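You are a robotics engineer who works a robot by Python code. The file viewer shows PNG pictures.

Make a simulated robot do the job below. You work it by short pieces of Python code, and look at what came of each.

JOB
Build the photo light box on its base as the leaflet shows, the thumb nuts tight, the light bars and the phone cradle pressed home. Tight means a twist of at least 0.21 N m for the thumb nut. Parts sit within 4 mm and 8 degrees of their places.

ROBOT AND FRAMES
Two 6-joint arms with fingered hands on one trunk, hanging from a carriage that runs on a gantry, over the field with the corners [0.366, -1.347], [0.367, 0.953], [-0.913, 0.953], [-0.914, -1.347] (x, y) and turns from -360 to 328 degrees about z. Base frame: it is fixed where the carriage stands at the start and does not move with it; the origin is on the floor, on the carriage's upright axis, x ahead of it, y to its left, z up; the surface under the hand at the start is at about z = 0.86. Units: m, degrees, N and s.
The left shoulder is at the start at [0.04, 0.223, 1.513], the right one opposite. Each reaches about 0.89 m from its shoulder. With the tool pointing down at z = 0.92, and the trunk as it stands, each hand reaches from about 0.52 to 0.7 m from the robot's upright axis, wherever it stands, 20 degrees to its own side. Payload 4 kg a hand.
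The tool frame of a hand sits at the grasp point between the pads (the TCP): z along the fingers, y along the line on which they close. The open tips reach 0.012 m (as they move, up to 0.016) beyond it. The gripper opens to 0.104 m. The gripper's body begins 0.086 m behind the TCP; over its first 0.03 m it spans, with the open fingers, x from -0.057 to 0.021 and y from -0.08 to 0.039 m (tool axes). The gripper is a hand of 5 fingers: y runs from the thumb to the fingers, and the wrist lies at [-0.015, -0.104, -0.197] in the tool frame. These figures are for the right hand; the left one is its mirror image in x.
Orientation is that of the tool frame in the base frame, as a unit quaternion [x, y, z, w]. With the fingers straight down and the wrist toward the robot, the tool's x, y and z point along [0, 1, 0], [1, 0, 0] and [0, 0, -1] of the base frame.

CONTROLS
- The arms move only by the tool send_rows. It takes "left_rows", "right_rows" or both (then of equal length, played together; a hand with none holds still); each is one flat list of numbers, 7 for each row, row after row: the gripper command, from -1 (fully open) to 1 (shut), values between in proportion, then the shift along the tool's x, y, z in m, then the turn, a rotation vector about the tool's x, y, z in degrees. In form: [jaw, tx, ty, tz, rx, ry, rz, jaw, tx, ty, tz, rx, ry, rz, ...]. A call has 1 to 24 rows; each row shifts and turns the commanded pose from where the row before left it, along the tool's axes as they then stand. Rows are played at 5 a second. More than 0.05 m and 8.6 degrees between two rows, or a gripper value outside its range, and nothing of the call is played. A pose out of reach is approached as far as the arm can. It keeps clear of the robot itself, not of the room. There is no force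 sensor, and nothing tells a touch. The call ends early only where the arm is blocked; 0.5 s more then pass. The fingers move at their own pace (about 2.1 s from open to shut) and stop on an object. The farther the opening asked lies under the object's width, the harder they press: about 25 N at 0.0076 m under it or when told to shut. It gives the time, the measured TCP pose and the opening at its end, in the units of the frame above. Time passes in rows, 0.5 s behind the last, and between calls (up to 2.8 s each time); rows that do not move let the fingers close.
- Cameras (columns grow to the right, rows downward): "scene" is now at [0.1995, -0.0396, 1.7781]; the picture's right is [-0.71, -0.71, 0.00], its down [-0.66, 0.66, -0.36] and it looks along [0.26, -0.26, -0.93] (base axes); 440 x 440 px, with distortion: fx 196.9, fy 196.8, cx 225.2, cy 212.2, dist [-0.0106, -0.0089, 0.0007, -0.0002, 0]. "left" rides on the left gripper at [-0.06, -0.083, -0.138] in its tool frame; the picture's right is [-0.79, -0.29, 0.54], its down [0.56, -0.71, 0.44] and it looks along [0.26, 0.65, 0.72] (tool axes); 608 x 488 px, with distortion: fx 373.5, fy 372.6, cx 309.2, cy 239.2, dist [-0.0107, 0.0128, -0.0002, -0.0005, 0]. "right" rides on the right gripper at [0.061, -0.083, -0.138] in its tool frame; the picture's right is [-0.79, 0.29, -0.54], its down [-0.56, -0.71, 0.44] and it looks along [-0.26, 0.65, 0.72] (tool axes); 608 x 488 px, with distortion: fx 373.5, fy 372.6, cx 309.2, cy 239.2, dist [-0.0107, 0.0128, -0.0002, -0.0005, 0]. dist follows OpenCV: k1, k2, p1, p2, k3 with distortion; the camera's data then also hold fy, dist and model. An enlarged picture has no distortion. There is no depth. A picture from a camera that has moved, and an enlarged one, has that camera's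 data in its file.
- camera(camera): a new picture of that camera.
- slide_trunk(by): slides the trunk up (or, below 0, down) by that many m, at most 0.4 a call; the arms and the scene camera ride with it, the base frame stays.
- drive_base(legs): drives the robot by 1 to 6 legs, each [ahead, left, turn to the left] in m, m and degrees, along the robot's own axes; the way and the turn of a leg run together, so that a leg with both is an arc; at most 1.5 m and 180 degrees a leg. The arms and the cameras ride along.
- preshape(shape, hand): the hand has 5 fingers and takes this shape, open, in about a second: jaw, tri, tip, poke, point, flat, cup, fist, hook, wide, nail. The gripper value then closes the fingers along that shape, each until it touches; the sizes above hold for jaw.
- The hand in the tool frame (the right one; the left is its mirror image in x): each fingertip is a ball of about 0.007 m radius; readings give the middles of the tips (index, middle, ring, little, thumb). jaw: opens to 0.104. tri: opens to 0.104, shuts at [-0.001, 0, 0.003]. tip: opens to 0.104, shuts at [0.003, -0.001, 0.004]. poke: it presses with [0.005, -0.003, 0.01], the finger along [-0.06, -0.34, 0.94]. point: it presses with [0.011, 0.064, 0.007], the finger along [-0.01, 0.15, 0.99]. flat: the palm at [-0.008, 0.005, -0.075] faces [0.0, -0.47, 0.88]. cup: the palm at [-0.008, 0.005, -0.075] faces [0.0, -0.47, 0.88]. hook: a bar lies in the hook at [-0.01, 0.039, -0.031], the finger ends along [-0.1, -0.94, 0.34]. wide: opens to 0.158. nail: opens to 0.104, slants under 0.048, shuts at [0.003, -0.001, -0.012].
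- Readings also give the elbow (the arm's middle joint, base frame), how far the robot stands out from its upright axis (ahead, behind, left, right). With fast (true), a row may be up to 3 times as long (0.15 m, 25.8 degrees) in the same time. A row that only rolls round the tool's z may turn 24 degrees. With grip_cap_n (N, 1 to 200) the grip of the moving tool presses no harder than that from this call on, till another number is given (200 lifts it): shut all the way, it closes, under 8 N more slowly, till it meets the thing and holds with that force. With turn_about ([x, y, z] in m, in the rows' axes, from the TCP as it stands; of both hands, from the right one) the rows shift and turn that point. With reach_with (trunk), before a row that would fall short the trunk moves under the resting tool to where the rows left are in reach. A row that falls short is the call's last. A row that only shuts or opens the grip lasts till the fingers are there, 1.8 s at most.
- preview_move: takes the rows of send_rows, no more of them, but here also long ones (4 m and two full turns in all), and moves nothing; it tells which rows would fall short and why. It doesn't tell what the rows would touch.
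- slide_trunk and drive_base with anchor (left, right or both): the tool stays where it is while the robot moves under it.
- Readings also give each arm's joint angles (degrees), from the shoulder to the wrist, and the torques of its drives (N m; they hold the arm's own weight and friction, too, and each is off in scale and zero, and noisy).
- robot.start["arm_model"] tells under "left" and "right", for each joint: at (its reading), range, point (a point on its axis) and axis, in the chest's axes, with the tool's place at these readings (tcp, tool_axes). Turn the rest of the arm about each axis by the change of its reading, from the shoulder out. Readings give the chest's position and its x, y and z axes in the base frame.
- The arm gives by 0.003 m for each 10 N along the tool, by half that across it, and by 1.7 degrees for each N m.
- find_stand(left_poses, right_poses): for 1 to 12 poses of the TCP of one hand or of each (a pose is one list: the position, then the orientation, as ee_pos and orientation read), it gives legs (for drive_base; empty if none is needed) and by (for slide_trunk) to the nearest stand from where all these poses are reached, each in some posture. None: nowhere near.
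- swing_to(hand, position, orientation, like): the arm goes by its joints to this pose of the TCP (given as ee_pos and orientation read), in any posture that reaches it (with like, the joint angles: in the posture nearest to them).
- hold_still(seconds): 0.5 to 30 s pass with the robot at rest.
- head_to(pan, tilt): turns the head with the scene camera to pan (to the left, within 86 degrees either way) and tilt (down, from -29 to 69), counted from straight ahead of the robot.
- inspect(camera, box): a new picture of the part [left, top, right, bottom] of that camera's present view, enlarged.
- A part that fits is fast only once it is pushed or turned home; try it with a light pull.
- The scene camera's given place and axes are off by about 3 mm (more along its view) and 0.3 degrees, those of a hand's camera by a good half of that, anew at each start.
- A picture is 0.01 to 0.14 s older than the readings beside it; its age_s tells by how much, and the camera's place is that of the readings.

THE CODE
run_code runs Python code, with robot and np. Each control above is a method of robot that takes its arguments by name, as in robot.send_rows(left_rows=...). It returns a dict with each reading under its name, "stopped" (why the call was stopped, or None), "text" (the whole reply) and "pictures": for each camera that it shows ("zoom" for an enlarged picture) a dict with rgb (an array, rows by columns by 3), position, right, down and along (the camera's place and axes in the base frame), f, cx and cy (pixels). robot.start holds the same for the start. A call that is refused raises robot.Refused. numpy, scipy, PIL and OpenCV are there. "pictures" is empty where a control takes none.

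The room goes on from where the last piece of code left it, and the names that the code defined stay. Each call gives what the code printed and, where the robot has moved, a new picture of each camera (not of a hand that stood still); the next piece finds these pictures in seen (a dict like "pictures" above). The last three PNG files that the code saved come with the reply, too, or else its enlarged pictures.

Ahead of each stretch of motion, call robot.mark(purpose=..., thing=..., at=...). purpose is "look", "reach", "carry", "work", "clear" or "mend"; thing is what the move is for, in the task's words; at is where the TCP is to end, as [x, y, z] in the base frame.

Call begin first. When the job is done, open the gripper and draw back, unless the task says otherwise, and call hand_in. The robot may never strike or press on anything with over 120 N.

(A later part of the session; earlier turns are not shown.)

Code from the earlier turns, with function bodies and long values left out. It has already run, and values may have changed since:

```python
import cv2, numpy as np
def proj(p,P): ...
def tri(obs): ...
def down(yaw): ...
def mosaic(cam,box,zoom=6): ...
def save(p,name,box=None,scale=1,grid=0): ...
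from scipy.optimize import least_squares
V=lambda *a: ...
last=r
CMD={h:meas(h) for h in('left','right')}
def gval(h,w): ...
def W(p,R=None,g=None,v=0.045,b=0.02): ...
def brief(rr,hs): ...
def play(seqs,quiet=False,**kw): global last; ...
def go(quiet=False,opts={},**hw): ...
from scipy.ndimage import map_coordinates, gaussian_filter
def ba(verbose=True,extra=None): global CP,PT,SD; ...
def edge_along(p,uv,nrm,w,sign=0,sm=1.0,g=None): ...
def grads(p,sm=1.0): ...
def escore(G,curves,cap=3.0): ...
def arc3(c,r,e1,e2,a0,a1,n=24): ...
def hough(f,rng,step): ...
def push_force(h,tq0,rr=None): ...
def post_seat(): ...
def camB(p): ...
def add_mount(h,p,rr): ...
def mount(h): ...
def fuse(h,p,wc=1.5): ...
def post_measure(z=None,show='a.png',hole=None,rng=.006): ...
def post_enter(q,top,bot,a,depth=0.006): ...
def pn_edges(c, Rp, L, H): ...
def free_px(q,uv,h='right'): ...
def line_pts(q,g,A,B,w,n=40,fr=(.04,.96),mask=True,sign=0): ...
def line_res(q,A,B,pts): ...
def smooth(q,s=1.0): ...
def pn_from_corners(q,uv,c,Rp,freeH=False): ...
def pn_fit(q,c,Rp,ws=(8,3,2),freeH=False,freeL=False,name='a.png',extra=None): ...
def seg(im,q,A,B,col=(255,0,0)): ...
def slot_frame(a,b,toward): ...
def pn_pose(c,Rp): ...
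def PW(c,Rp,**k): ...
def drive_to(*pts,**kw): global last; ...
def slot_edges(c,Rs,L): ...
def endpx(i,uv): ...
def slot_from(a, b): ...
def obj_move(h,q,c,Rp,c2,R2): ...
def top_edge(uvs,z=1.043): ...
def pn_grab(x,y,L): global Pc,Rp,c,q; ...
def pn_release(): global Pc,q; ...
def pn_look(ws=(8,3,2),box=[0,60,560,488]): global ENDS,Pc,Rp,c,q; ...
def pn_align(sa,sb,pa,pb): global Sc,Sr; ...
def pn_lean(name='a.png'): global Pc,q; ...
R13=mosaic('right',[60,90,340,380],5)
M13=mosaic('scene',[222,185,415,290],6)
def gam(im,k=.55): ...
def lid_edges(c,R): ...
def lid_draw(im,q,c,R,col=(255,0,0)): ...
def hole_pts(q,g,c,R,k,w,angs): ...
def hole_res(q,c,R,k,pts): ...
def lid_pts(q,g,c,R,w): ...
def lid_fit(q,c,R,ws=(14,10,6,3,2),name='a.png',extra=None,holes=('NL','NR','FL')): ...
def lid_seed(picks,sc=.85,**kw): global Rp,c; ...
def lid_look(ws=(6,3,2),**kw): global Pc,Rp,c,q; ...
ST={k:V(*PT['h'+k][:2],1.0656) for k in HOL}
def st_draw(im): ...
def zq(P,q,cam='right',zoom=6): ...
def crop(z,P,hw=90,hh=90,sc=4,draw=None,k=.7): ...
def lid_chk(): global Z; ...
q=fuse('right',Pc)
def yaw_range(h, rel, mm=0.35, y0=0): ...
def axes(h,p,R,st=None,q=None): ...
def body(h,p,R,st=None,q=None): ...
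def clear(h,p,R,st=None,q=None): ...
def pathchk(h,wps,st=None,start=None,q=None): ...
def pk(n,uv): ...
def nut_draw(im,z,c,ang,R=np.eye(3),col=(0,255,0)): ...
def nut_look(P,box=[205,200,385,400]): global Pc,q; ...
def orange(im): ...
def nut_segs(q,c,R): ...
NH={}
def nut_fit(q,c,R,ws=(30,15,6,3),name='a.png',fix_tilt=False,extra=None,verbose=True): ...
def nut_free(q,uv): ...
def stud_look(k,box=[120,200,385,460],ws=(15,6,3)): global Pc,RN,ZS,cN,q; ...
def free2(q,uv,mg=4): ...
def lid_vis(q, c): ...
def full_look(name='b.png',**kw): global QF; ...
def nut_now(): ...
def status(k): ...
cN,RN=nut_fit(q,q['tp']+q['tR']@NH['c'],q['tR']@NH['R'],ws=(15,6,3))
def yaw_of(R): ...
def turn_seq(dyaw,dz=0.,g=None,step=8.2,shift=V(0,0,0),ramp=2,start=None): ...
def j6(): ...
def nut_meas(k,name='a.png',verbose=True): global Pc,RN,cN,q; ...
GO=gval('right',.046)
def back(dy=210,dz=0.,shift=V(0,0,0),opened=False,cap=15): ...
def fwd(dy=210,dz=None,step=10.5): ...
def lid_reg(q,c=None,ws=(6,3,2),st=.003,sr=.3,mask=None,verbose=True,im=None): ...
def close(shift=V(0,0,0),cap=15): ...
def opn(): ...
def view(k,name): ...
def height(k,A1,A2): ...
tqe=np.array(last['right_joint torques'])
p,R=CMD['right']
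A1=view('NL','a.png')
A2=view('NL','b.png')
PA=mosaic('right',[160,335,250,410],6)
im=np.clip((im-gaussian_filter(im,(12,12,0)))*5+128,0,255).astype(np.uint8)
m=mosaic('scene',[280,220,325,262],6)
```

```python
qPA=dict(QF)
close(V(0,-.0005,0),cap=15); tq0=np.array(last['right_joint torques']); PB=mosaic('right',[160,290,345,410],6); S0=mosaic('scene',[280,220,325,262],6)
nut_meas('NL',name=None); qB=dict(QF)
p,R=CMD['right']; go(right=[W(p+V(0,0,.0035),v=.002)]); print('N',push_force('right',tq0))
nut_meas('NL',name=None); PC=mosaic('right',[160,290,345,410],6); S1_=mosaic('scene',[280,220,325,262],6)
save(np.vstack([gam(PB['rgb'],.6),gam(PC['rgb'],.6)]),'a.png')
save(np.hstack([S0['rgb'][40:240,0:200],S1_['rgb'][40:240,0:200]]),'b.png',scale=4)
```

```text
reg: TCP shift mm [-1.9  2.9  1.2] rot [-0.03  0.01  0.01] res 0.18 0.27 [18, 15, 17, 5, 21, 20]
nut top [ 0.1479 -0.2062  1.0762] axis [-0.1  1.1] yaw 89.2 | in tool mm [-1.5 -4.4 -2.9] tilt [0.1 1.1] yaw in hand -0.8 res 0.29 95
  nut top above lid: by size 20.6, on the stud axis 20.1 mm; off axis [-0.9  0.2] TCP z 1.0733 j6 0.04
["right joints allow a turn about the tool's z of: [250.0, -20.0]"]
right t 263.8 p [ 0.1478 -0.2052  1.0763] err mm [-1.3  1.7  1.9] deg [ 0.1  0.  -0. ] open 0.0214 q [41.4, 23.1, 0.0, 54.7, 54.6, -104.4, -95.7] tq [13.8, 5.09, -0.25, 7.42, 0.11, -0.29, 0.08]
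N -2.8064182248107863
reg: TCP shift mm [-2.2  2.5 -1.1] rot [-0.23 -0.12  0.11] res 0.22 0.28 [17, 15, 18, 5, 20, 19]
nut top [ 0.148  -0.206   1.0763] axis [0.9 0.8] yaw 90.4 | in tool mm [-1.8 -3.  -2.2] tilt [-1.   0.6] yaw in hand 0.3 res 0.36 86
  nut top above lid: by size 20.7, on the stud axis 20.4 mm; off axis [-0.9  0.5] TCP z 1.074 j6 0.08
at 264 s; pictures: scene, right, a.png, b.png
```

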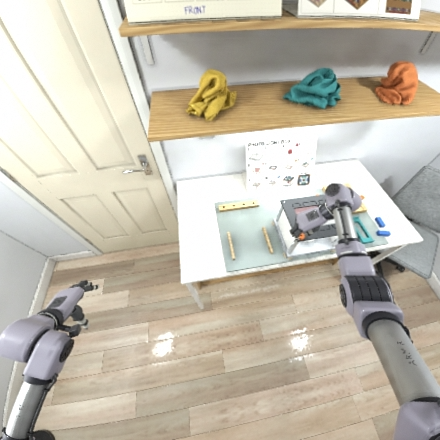

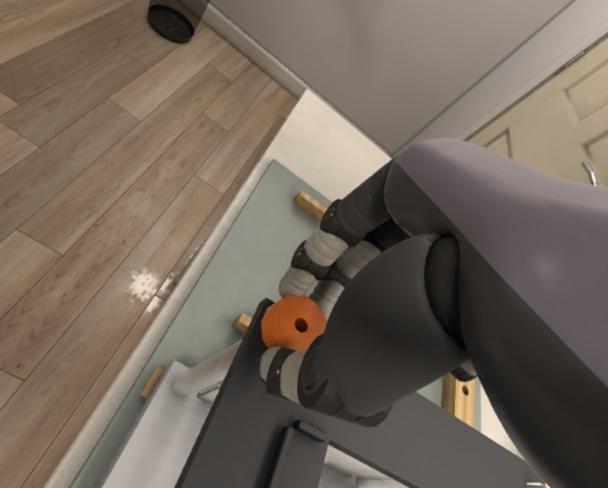

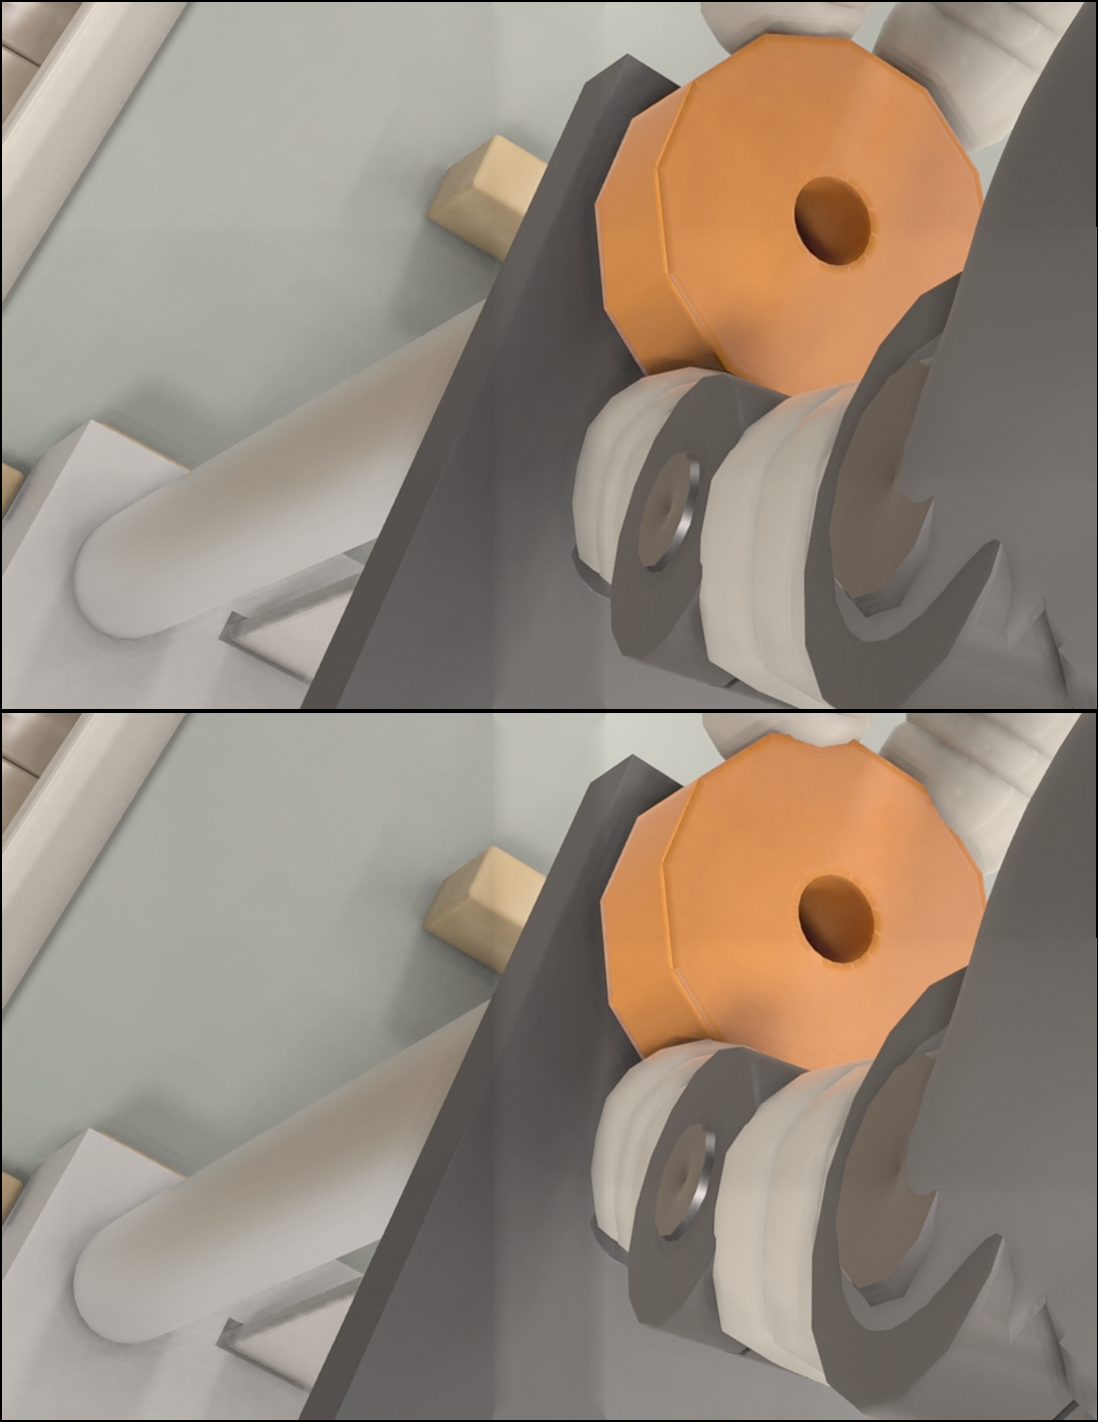

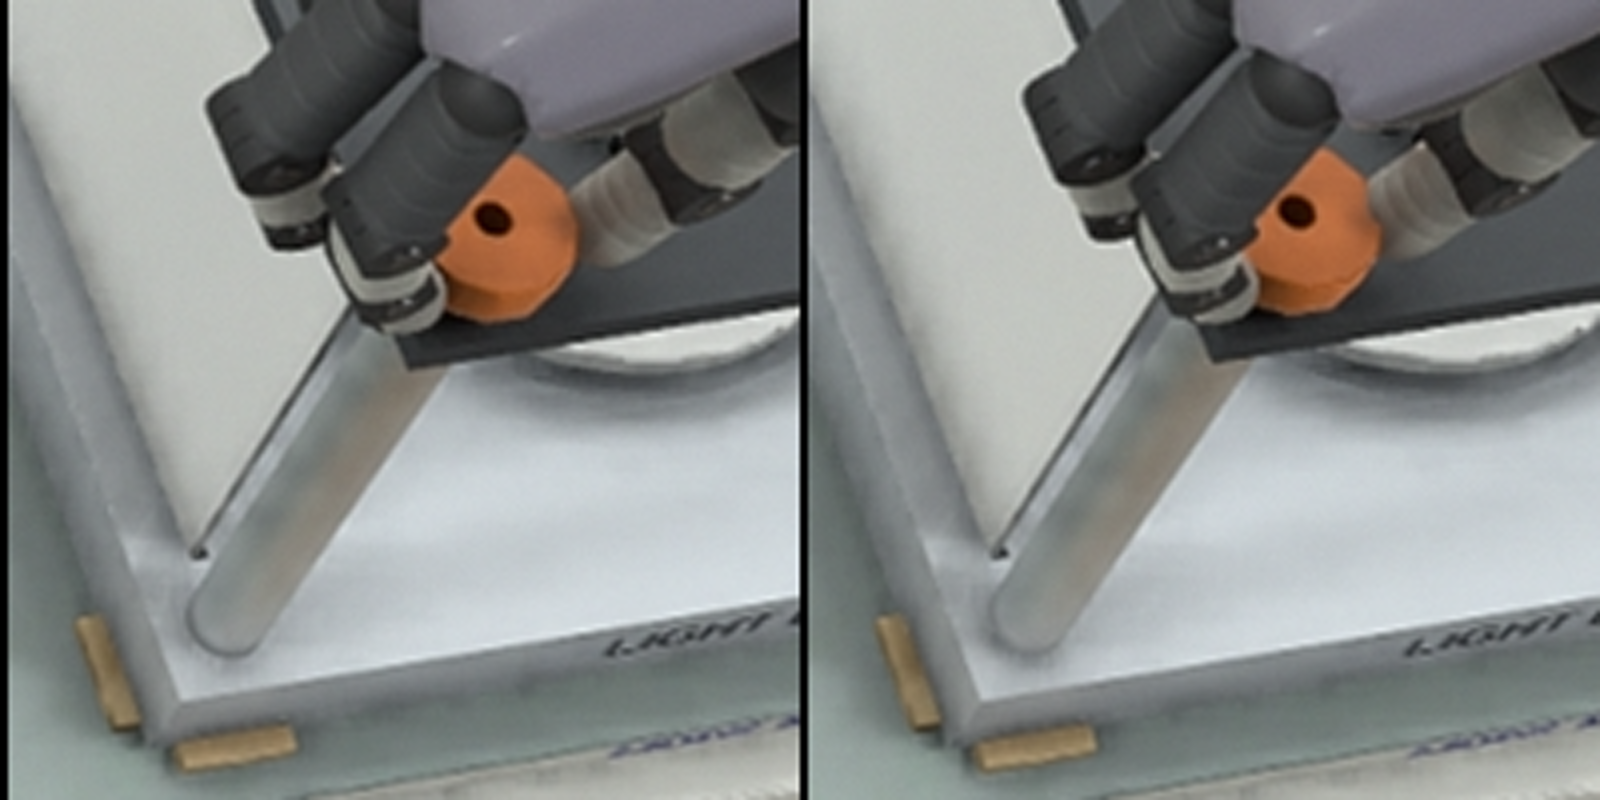

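```python
def unwrap(n=8):
    ims=[]; 
    for i in range(n): 
        P_=mosaic('right',[160,335,250,410],6); ims.append(P_['rgb'].astype(float).mean(2))
    qq={**P_,**{a:QF[a] for a in('position','right','down','along')}}; g=np.mean(ims,0); return qq,g
p,R=CMD['right']; go(right=[W(p+V(0,0,-.005),v=.003)]); print('N',push_force('right',tq0))
full_look(name=None); U1=unwrap()
play({'right':turn_seq(-40,step=8,g=1.)})
nut_meas('NL',name=None); U2=unwrap()
def enh(g): return np.clip((gaussian_filter(g,.7)-gaussian_filter(g,4))*40+128,0,255).astype(np.uint8)
save(np.hstack([enh(U1[1]),enh(U2[1])]),'a.png',scale=1.5); print(np.abs(U1[1]-U1[0]['rgb'].astype(float).mean(2)).mean())
```

```text
["right joints allow a turn about the tool's z of: [240.0, -20.0]"]
right t 264.7 p [ 0.1475 -0.2048  1.0724] err mm [-1.6  2.1  3. ] deg [ 0.1  0.  -0. ] open 0.0212 q [41.4, 22.9, 0.0, 54.1, 54.3, -104.0, -96.0] tq [12.76, 4.44, -0.58, 5.82, -0.15, 0.11, 0.0]
N 1.3524790013446435
reg: TCP shift mm [-1.9  2.4  1.9] rot [-0.06 -0.08  0.13] res 0.19 0.28 [17, 15, 17, 5, 20, 19]
["right joints allow a turn about the tool's z of: [200.0, -60.0]"]
right t 266.6 p [ 0.1498 -0.2038  1.0728] err mm [-0.4  2.6  3.4] deg [-0.1  0.   0. ] open 0.0223 q [23.4, 27.3, 0.0, 81.0, 55.3, -82.7, -52.2] tq [9.95, 5.32, -0.1, 5.82, -0.34, 0.63, 0.04]
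reg: TCP shift mm [-1.8  4.3  1.6] rot [0.05 0.08 0.56] res 0.22 0.37 [7, 5, 3, 5]
nut top [ 0.1475 -0.2043  1.0758] axis [ 0.8 -0. ] yaw 51.2 | in tool mm [-1.8 -3.1 -3.1] tilt [-0.6  0.4] yaw in hand 0.7 res 0.37 91
  nut top above lid: by size 20.2, on the stud axis 19.0 mm; off axis [-1.3  2.2] TCP z 1.0727 j6 0.04
1.1790185501046857
at 267 s; pictures: scene, right, a.png
```

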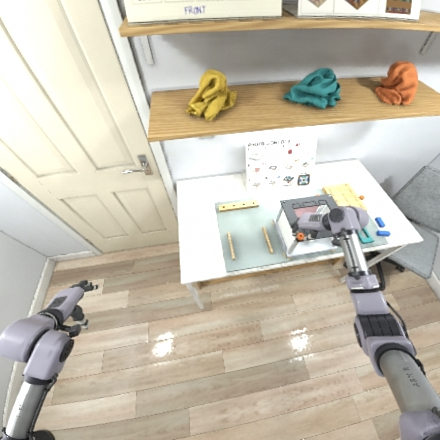

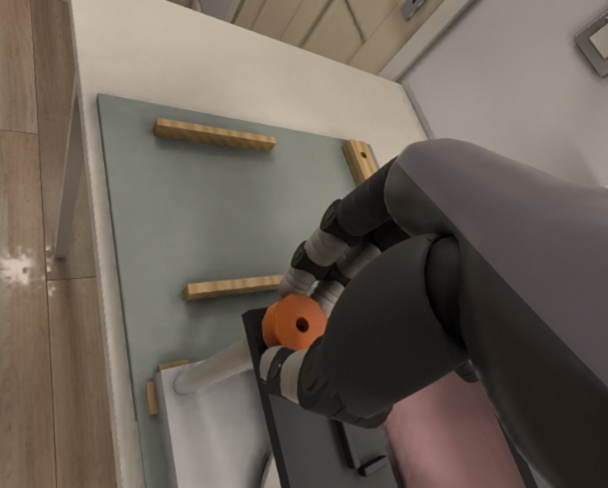

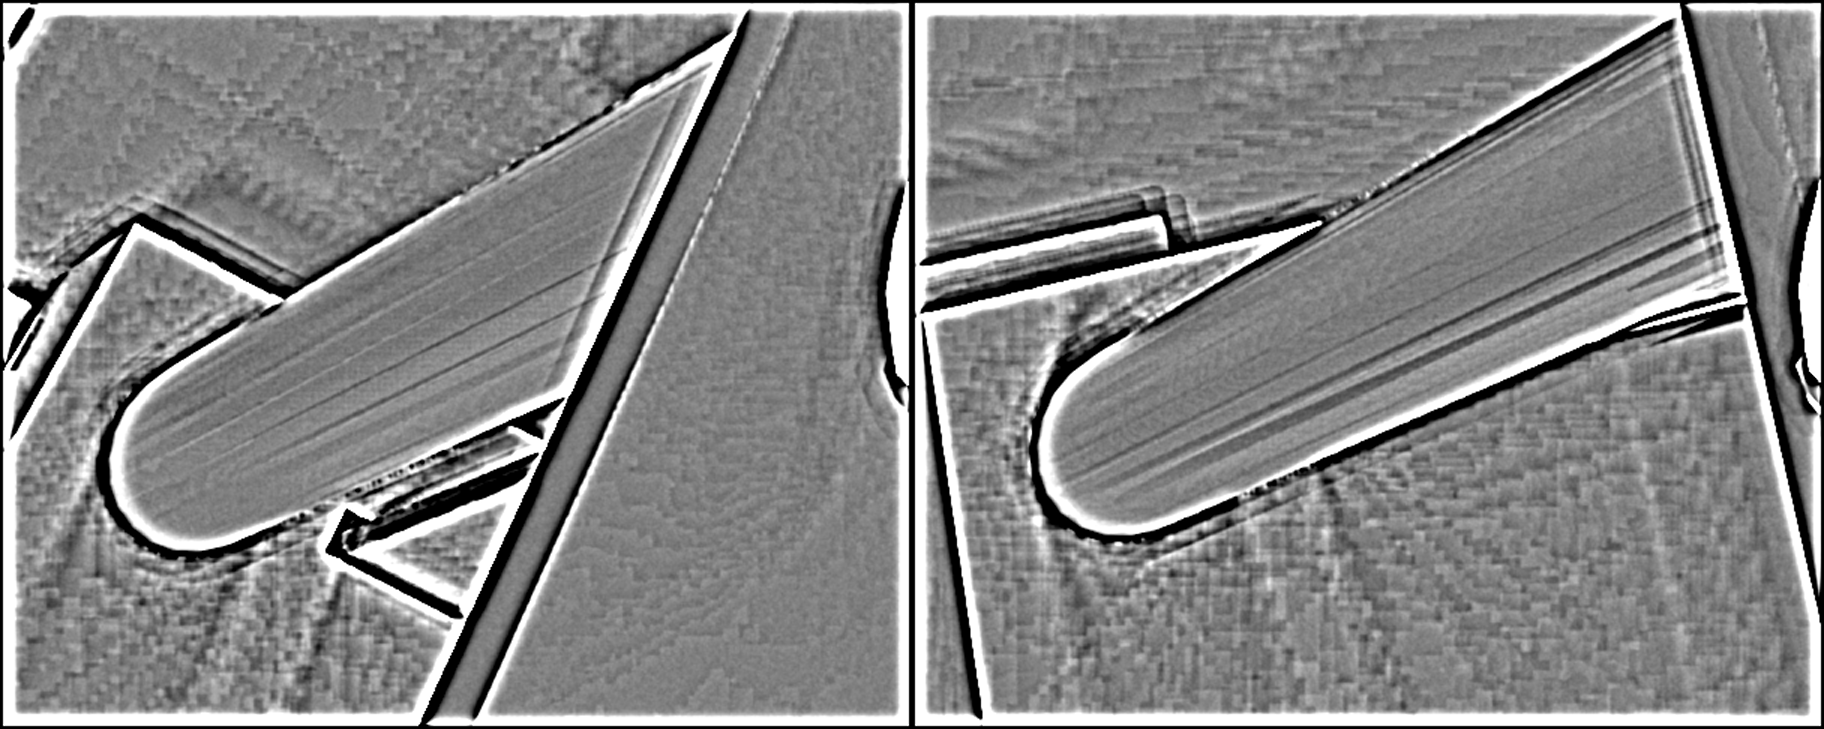

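```python
def post_axis(qq,g,k,zr=(.905,.98)):
    gs=[gaussian_filter(g,1.)]*3; x=np.zeros(2); c0=ST[k][:2]
    def sil(x):
        out=[]
        for z,o in((.9,x[0]),(1.0,x[1])):
            C=V(*c0,z); d=(C-qq['position'])[:2]; D=np.linalg.norm(d); d/=D; n=V(-d[1],d[0],0); C=C+n*o; a=.008/D
            out.append([C+.008*(s*n*np.sqrt(1-a*a)-V(*d,0)*a) for s in(1,-1)])
        return out,n
    for w in(14,5,3):
        o,n=sil(x); pts=[line_pts(qq,gs,o[0][i],o[1][i],w,n=40,fr=((zr[0]-.9)/.1,(zr[1]-.9)/.1),mask=False) for i in(0,1)]
        f=lambda x:np.concatenate([line_res(qq,sil(x)[0][0][i],sil(x)[0][1][i],pts[i]) for i in(0,1)])
        s=least_squares(f,x,x_scale=.001,loss='cauchy',f_scale=1); x=s.x
    return x,n,np.median(np.abs(s.fun))
def profile(U,k,zr=(.915,.985)):
    qq,g=U; x,n,r=post_axis(qq,g,k); d=(qq['position']-ST[k])[:2]; a0=np.degrees(np.arctan2(d[1],d[0])); A=a0+np.arange(-70,70.1,.5); Z=np.linspace(*zr,140)
    P=np.array([[V(*ST[k][:2],z)+n*(x[0]+(x[1]-x[0])*(z-.9)/.1)+.008*V(np.cos(a),np.sin(a),0) for a in np.radians(A)] for z in Z])
    uv=proj(qq,P.reshape(-1,3)); I=map_coordinates(g,[uv[:,1],uv[:,0]],order=1).reshape(len(Z),-1); I=I-gaussian_filter(I,(0,8)); print('axis',x*1000,r,'azimuth',a0)
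    return A,I
rows=[]
for U in(U1,U2):
    A,I=profile(U,'NL'); im=np.full((140,720),128.); j=((A%360)*2).round().astype(int)%720; im[:,j]=128+I*40; rows.append(np.clip(im,0,255).astype(np.uint8))
save(np.vstack(rows)[:,200:660],'a.png',scale=3)
```

```text
axis [0.928  0.9708] 0.2613580383958673 azimuth -128.14612620114104
axis [1.0991 1.164 ] 0.432648401421986 azimuth -168.5580875788873
at 267 s; pictures: a.png
```

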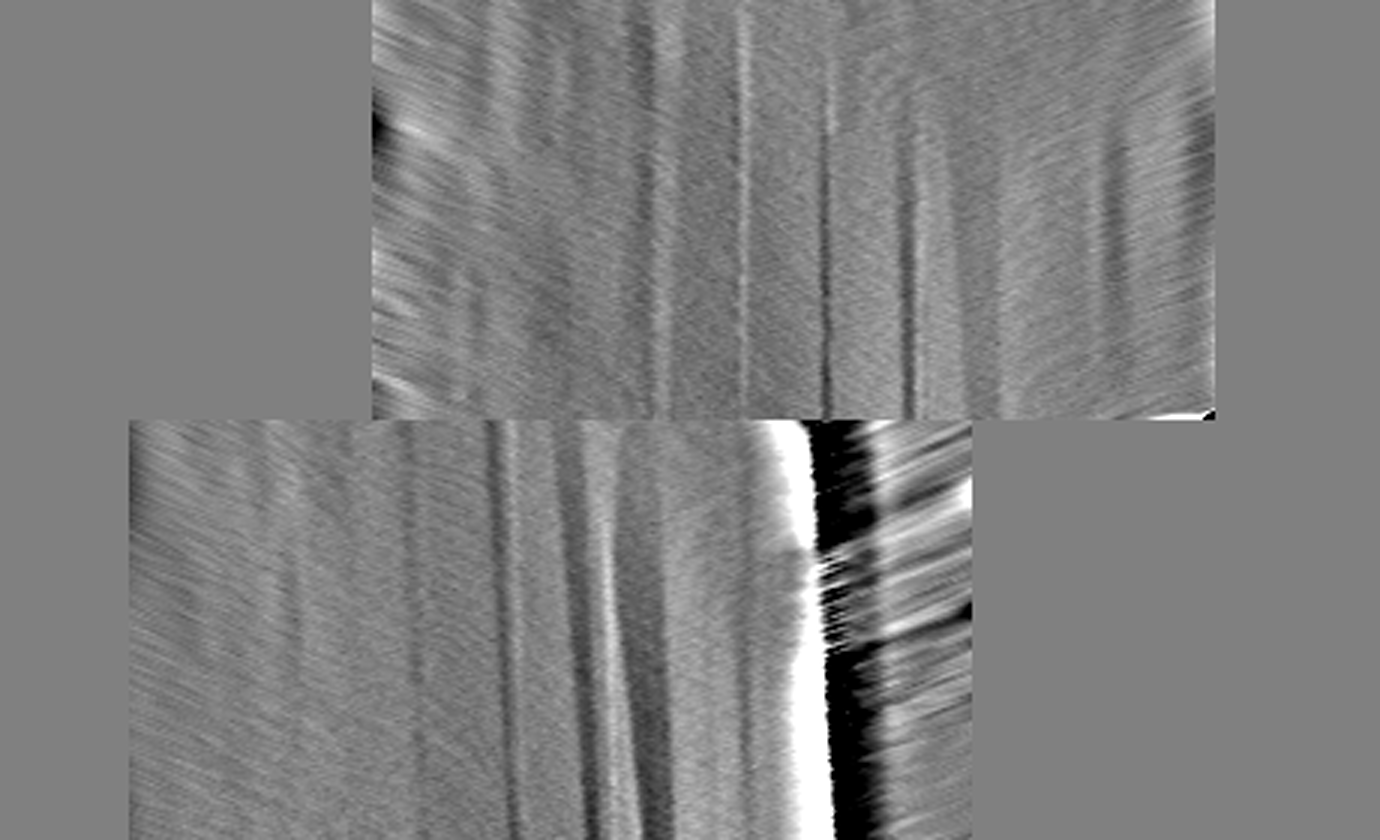

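```python
for k in PT:
    if PT[k][2]<.89: print(k,PT[k])
P_=mosaic('right',[80,75,300,200],6); Q16=fuse('right',P_); save(Q16,'a.png')
save(gam(R13['rgb']),'b.png',box=[0,600,400,1000],scale=2)
print(M13['rgb'].shape)
```

```text
b1FR [ 0.2876 -0.516   0.888 ]
b1NR [ 0.1392 -0.5155  0.8881]
b2FR [ 0.2875 -0.5736  0.888 ]
b2NR [ 0.139  -0.5734  0.8881]
leafL [ 0.5765 -0.1033  0.8635]
leafR [ 0.5691 -0.5228  0.866 ]
mFL [0.5375 0.107  0.8728]
mNL [0.1192 0.1074 0.8728]
mNR [ 0.1191 -0.749   0.8728]
nut1 [ 0.4074 -0.4323  0.8875]
nut2 [ 0.4684 -0.5093  0.8875]
nut3 [ 0.3395 -0.5162  0.8875]
rkNRb [ 0.4611 -0.1415  0.8728]
tt [ 0.4534 -0.2314  0.8869]
twFL [ 0.2631 -0.6181  0.8868]
twFR [ 0.2631 -0.6537  0.8867]
twNL [ 0.1636 -0.6184  0.8867]
twNR [ 0.1634 -0.6537  0.8866]
(641, 1158, 3)
at 267 s; pictures: a.png, b.png
```

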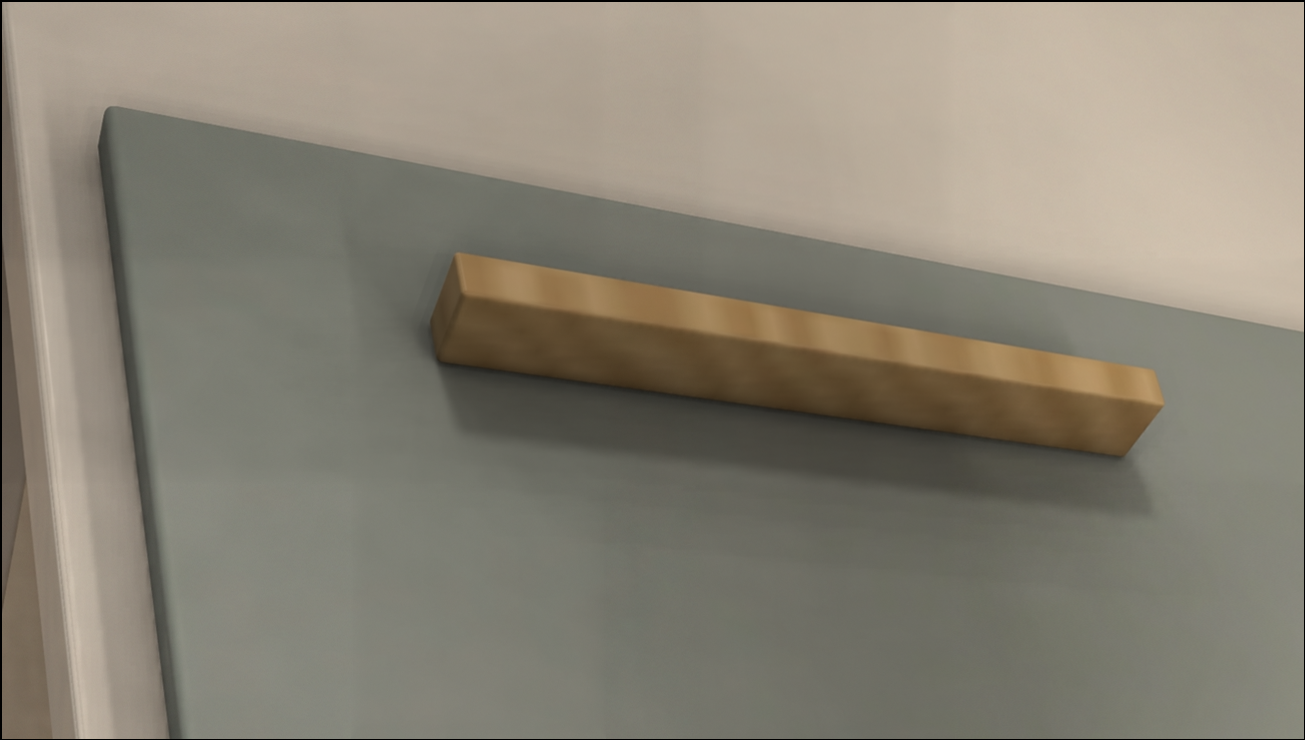

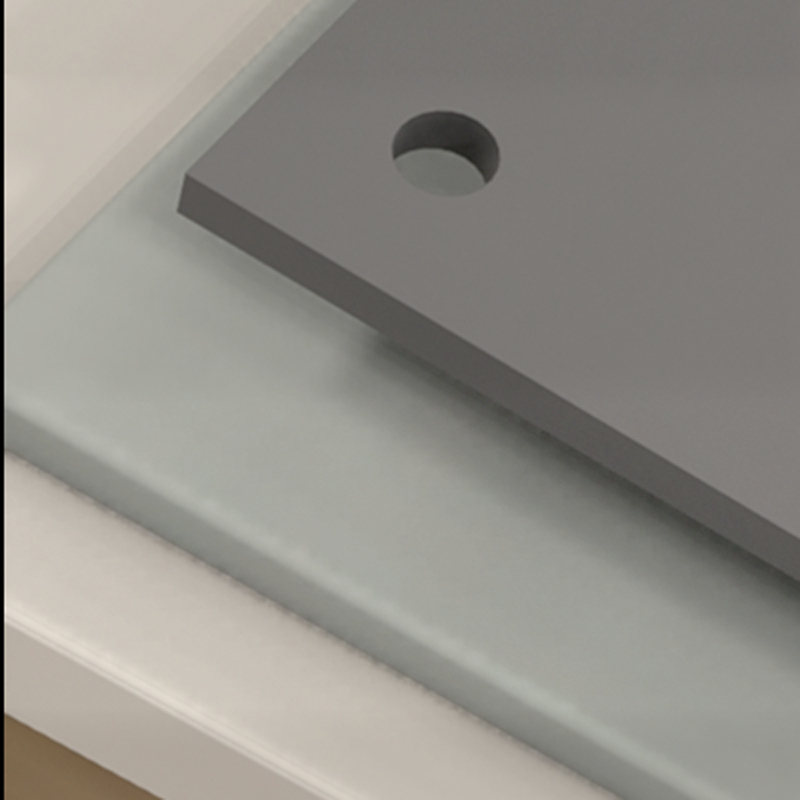

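```python
p,R=CMD['right']
play({'right':[(p+V(0,.0005,-.002),R,1.),(p+V(0,.001,-.004),R,1.),(p+V(0,.001,-.0045),R,1.)]},grip_cap_n=25)
nut_meas('NL',name='b.png'); U3=unwrap()
play({'right':turn_seq(-40,dz=-.0003,step=8,g=1.)})
nut_meas('NL',name='c.png'); U4=unwrap()
save(np.hstack([enh(U3[1]),enh(U4[1])]),'a.png',scale=1.5)
```

```text
["right joints allow a turn about the tool's z of: [200.0, -60.0]"]
right t 267.5 p [ 0.1508 -0.2027  1.072 ] err mm [0.6 2.7 7.1] deg [-0.1 -0.1  0.2] open 0.0189 q [23.4, 27.1, 0.0, 80.9, 55.1, -82.5, -52.4] tq [6.8, 5.16, -0.25, 3.46, -0.5, 0.17, -0.13]
reg: TCP shift mm [-2.1  3.7  3.7] rot [-0.03  0.05  0.47] res 0.16 0.37 [7, 5, 3, 5]
nut top [ 0.1474 -0.204   1.0763] axis [1.4 1. ] yaw 49.7 | in tool mm [-1.7 -3.5 -4. ] tilt [-0.6  1.6] yaw in hand -0.8 res 0.33 91
  nut top above lid: by size 20.7, on the stud axis 19.5 mm; off axis [-1.5  2.5] TCP z 1.0723 j6 -0.13
["right joints allow a turn about the tool's z of: [160.0, -100.0]"]
right t 269.2 p [ 0.152  -0.2051  1.0704] err mm [0.6 0.6 5.8] deg [ 0.1 -0.2  0.2] open 0.0192 q [13.9, 21.6, 0.0, 93.5, 27.7, -70.3, -9.0] tq [5.87, 3.81, -0.29, 3.62, -0.38, -0.27, -0.04]
reg: TCP shift mm [ 4.   4.  -1.6] rot [-0.13  0.07  0.76] res 0.21 0.76 [5, 5, 23]
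nut top [ 0.1522 -0.2036  1.0708] axis [ 1.1 -0.2] yaw 11.0 | in tool mm [-1.7 -3.6 -4.2] tilt [-0.5  1.1] yaw in hand 0.1 res 0.4 88
  nut top above lid: by size 15.2, on the stud axis 17.5 mm; off axis [3.3 2.9] TCP z 1.0666 j6 -0.04
at 269 s; pictures: scene, right, b.png, c.png, a.png
```

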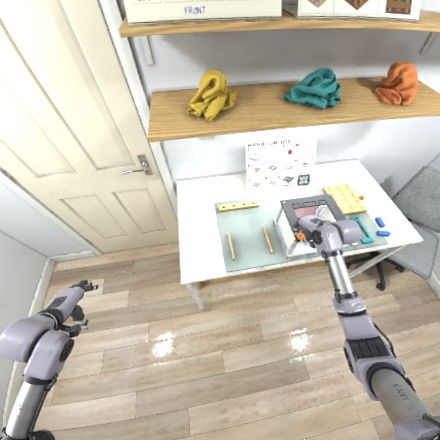

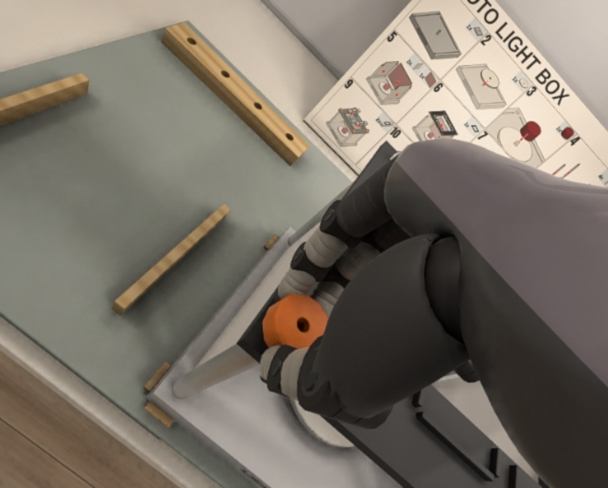

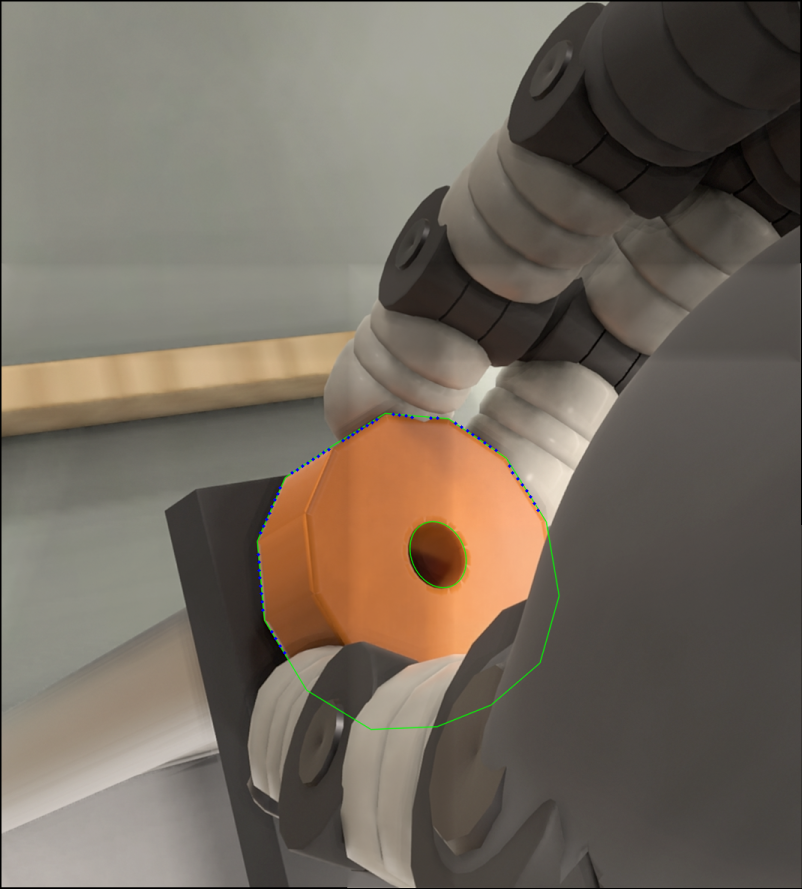

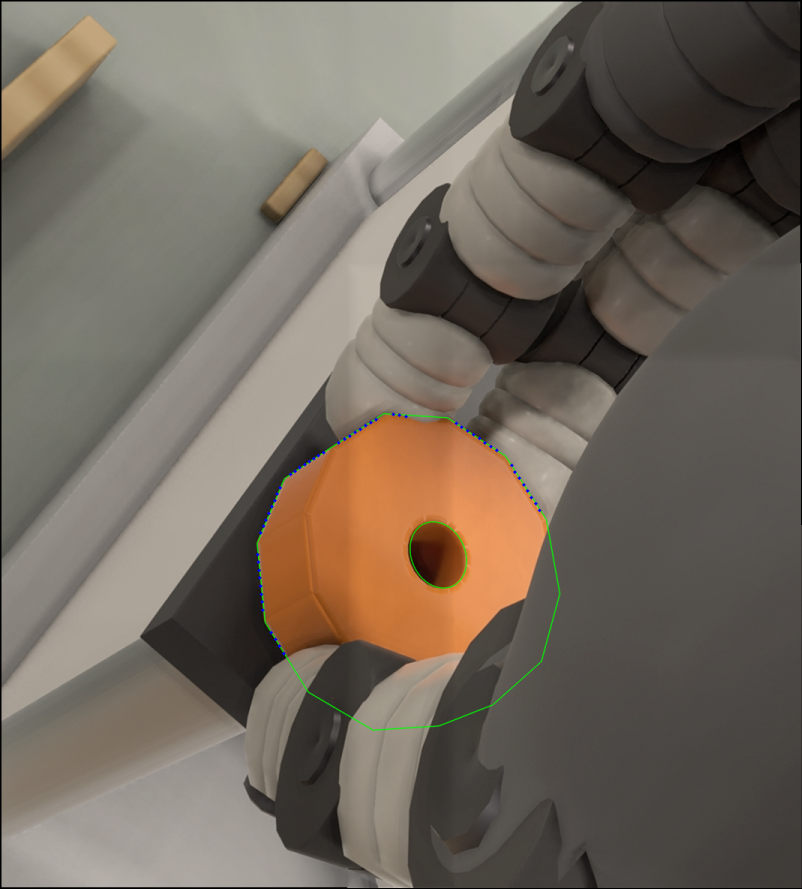

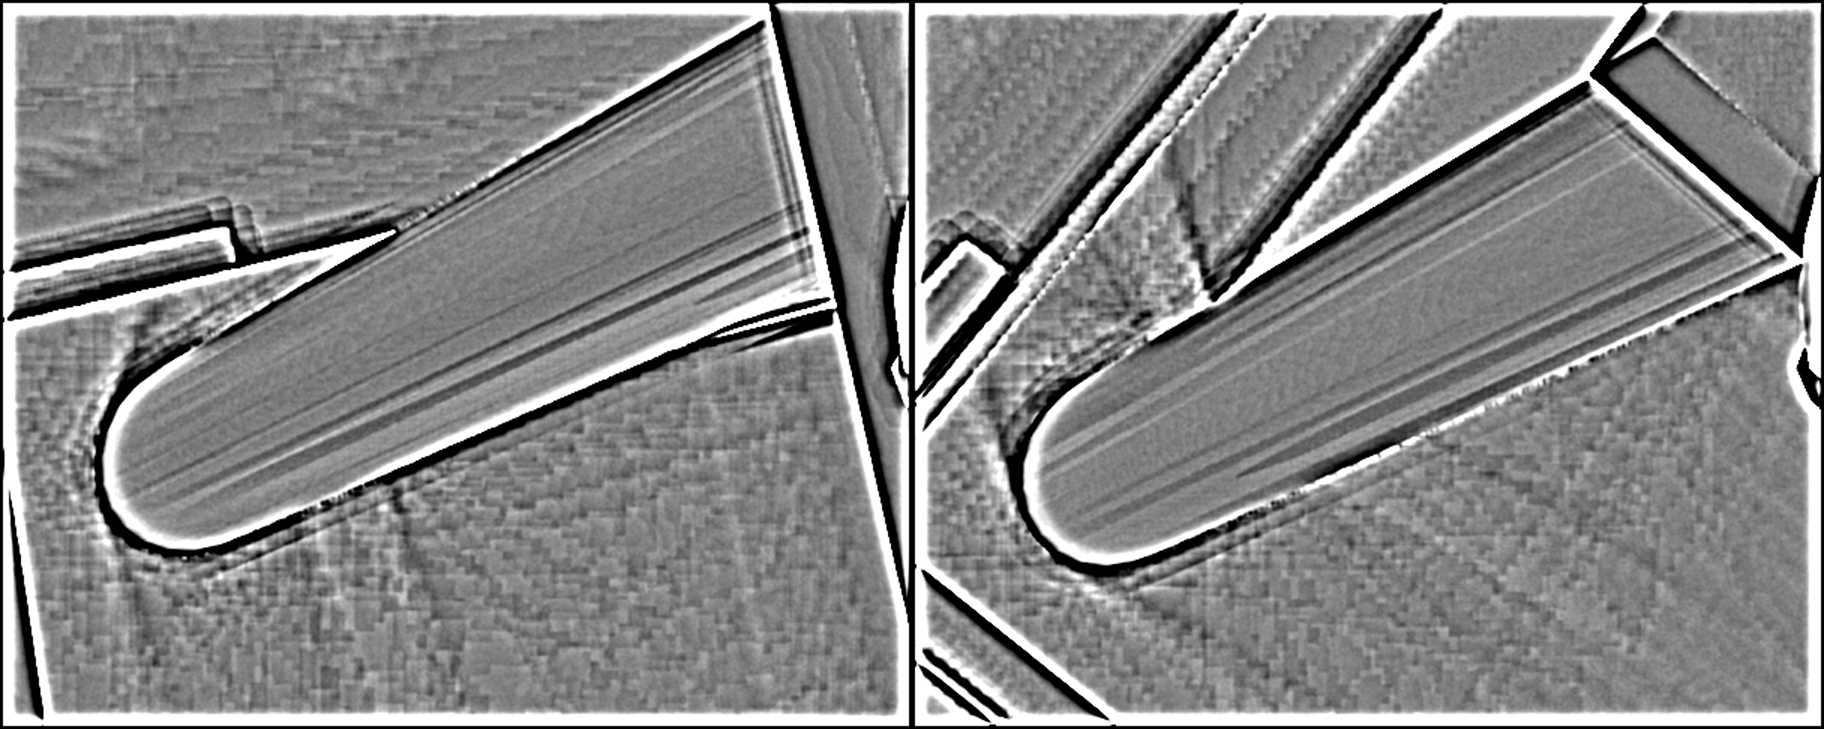

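```python
def prof2(U,up,lo,k='NL',zr=(.915,.985)):
    qq,g=U; gs=[gaussian_filter(g,1.)]*3; L=[]
    for e in(up,lo):
        a,b=np.array(e,float); uv=a+np.linspace(.05,.95,40)[:,None]*(b-a); n=V(*(b-a)[::-1])*V(1,-1); n/=np.linalg.norm(n)
        pts=edge_along(qq,uv,np.tile(n,(40,1)),3,0,g=gs); L.append(pts)
    d=(ST[k]-qq['position'])[:2]; D=np.linalg.norm(d); d/=D; n=V(-d[1],d[0],0); a=.008/D
    def sil(x,s): return [V(*ST[k][:2],z)+n*o+(.008+x[2])*(s*n*np.sqrt(1-a*a)-V(*d,0)*a) for z,o in((.9,x[0]),(1.,x[1]))]
    best_=None
    for sg in(1,-1):
        s=least_squares(lambda x:np.r_[line_res(qq,*sil(x,sg),L[0]),line_res(qq,*sil(x,-sg),L[1])],np.zeros(3),x_scale=.001,loss='soft_l1')
        if s.x[2]>-.004 and (best_ is None or s.cost<best_.cost): best_=s
    x=best_.x; A=np.arange(-70,70.1,.5); a0=np.arctan2(-d[1],-d[0]); Z=np.linspace(*zr,100)
    P=np.array([[V(*ST[k][:2],z)+n*(x[0]+(x[1]-x[0])*(z-.9)/.1)+(.008+x[2])*V(np.cos(t),np.sin(t),0) for t in a0+np.radians(A)] for z in Z])
    uv=proj(qq,P.reshape(-1,3)); I=map_coordinates(g,[uv[:,1],uv[:,0]],order=1).reshape(len(Z),-1); print(x*1000,np.degrees(a0)); return I-gaussian_filter(I,(0,8))
o=lambda pts,dx=0:[((u-dx)/1.5,v/1.5) for u,v in pts]
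Is=[prof2(U1,o([(285,300),(740,28)]),o([(250,545),(565,398)])),prof2(U2,o([(1325,222),(1680,15)],912),o([(1200,520),(1740,295)],912)),
    prof2(U3,o([(395,235),(768,18)]),o([(300,520),(830,298)])),prof2(U4,o([(1212,300),(1592,78)],912),o([(1200,545),(1800,260)],912))]
save(np.clip(128+np.vstack(Is)*40,0,255).astype(np.uint8),'a.png',scale=3)
```

```text
[ 0.5161  0.882  -0.0072] -128.14612620114104
[2.8136 2.4586 0.3374] -168.5580875788873
[2.7309 2.5632 0.3877] -168.96804910915546
[ 3.2008  3.8931 -0.1305] 150.679292782434
at 269 s; pictures: a.png
```

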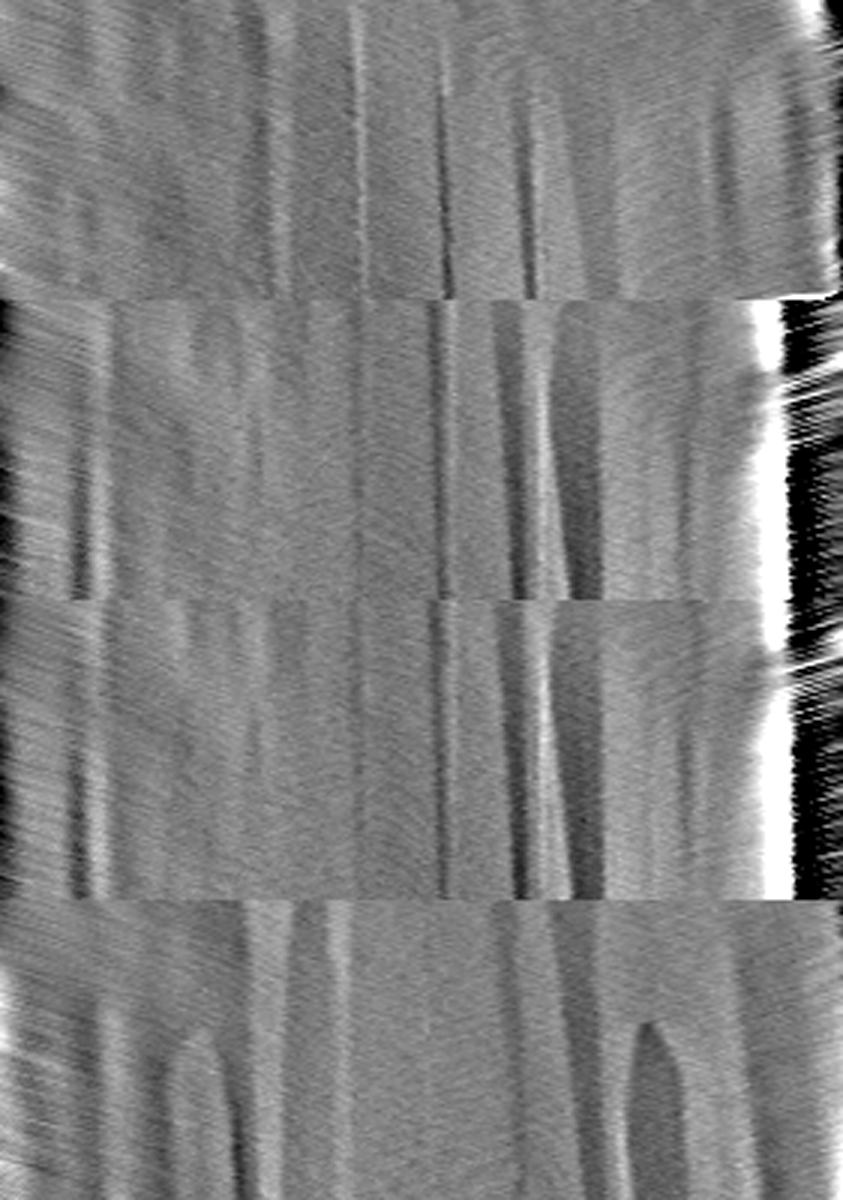

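```python
def release(up):
    p,R=CMD['right']; play({'right':[(p+V(0,0,up*.6),R,1.),(p+V(0,0,up),R,gval('right',.03)),(p+V(0,0,up),R,GO),(p+V(0,0,up),R,GO),(p+V(0,0,up),R,GO)]},quiet=True)
play({'right':turn_seq(-130,dz=-.0008,step=9,g=1.)}); tqe=np.array(last['right_joint torques']); nut_meas('NL',name='c.png')
release(.0075); print('N at end',-push_force('right',tqe)); brief(last,['right']); A1=view('NL','a.png')
play({'right':turn_seq(210,step=15,g=GO,ramp=3)},quiet=True); A2=view('NL','b.png'); height('NL',A1,A2); brief(last,['right'])
```

```text
["right joints allow a turn about the tool's z of: [30.0, -220.0]"]
right t 273.3 p [ 0.1518 -0.2085  1.0721] err mm [0.9 0.3 8.3] deg [-0.3 -0.1  0.1] open 0.0192 q [40.0, 1.1, 0.0, 49.0, -32.5, -106.2, 114.6] tq [9.83, 0.12, -0.5, 3.84, 0.18, 0.25, -0.07]
reg: TCP shift mm [-1.5 -0.9  2.9] rot [0.02 0.22 0.45] res 0.24 0.49 [42, 23, 8, 60, 60, 38, 26, 18]
nut top [ 0.15   -0.2054  1.0748] axis [0.  0.2] yaw -120.0 | in tool mm [-1.8 -3.4 -3.7] tilt [-0.2 -0. ] yaw in hand -0.5 res 0.32 91
  nut top above lid: by size 19.2, on the stud axis 17.2 mm; off axis [1.1 1.1] TCP z 1.0711 j6 -0.07
N at end 9.48893026258196
right t 275.1 p [ 0.1506 -0.2068  1.0726] err mm [-0.3  2.   1.3] deg [ 0.   0.1 -0. ] open 0.0465 q [39.9, 1.2, 0.0, 49.7, -32.4, -106.8, 114.2] tq [13.59, 1.18, -0.34, 6.42, -1.32, -0.33, 0.02]
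  nut top above lid: by size 18.9, on the stud axis 17.4 mm; off axis [0.8 0.8] TCP z 1.0734 j6 0.02
  in tool [-0.4 -1.2 -1. ] yaw in hand -0.5
  nut top above lid: by size 18.9, on the stud axis 18.0 mm; off axis [-0.6 -0.4] TCP z 1.073 j6 0.07
  in tool [-1.5 -4.3 -1.5] yaw in hand -1.1
== top above lid 17.60 off [-0.   0.4] 0.05
right t 279.0 p [ 0.1476 -0.2042  1.0719] err mm [-1.5  1.7  0.6] deg [-0.2 -0.   0.2] open 0.0465 q [41.6, 22.8, 0.0, 54.0, 53.9, -104.2, -96.3] tq [13.13, 4.0, -0.61, 6.77, -0.1, -0.11, 0.07]
at 279 s; pictures: scene, right, c.png, a.png, b.png
```

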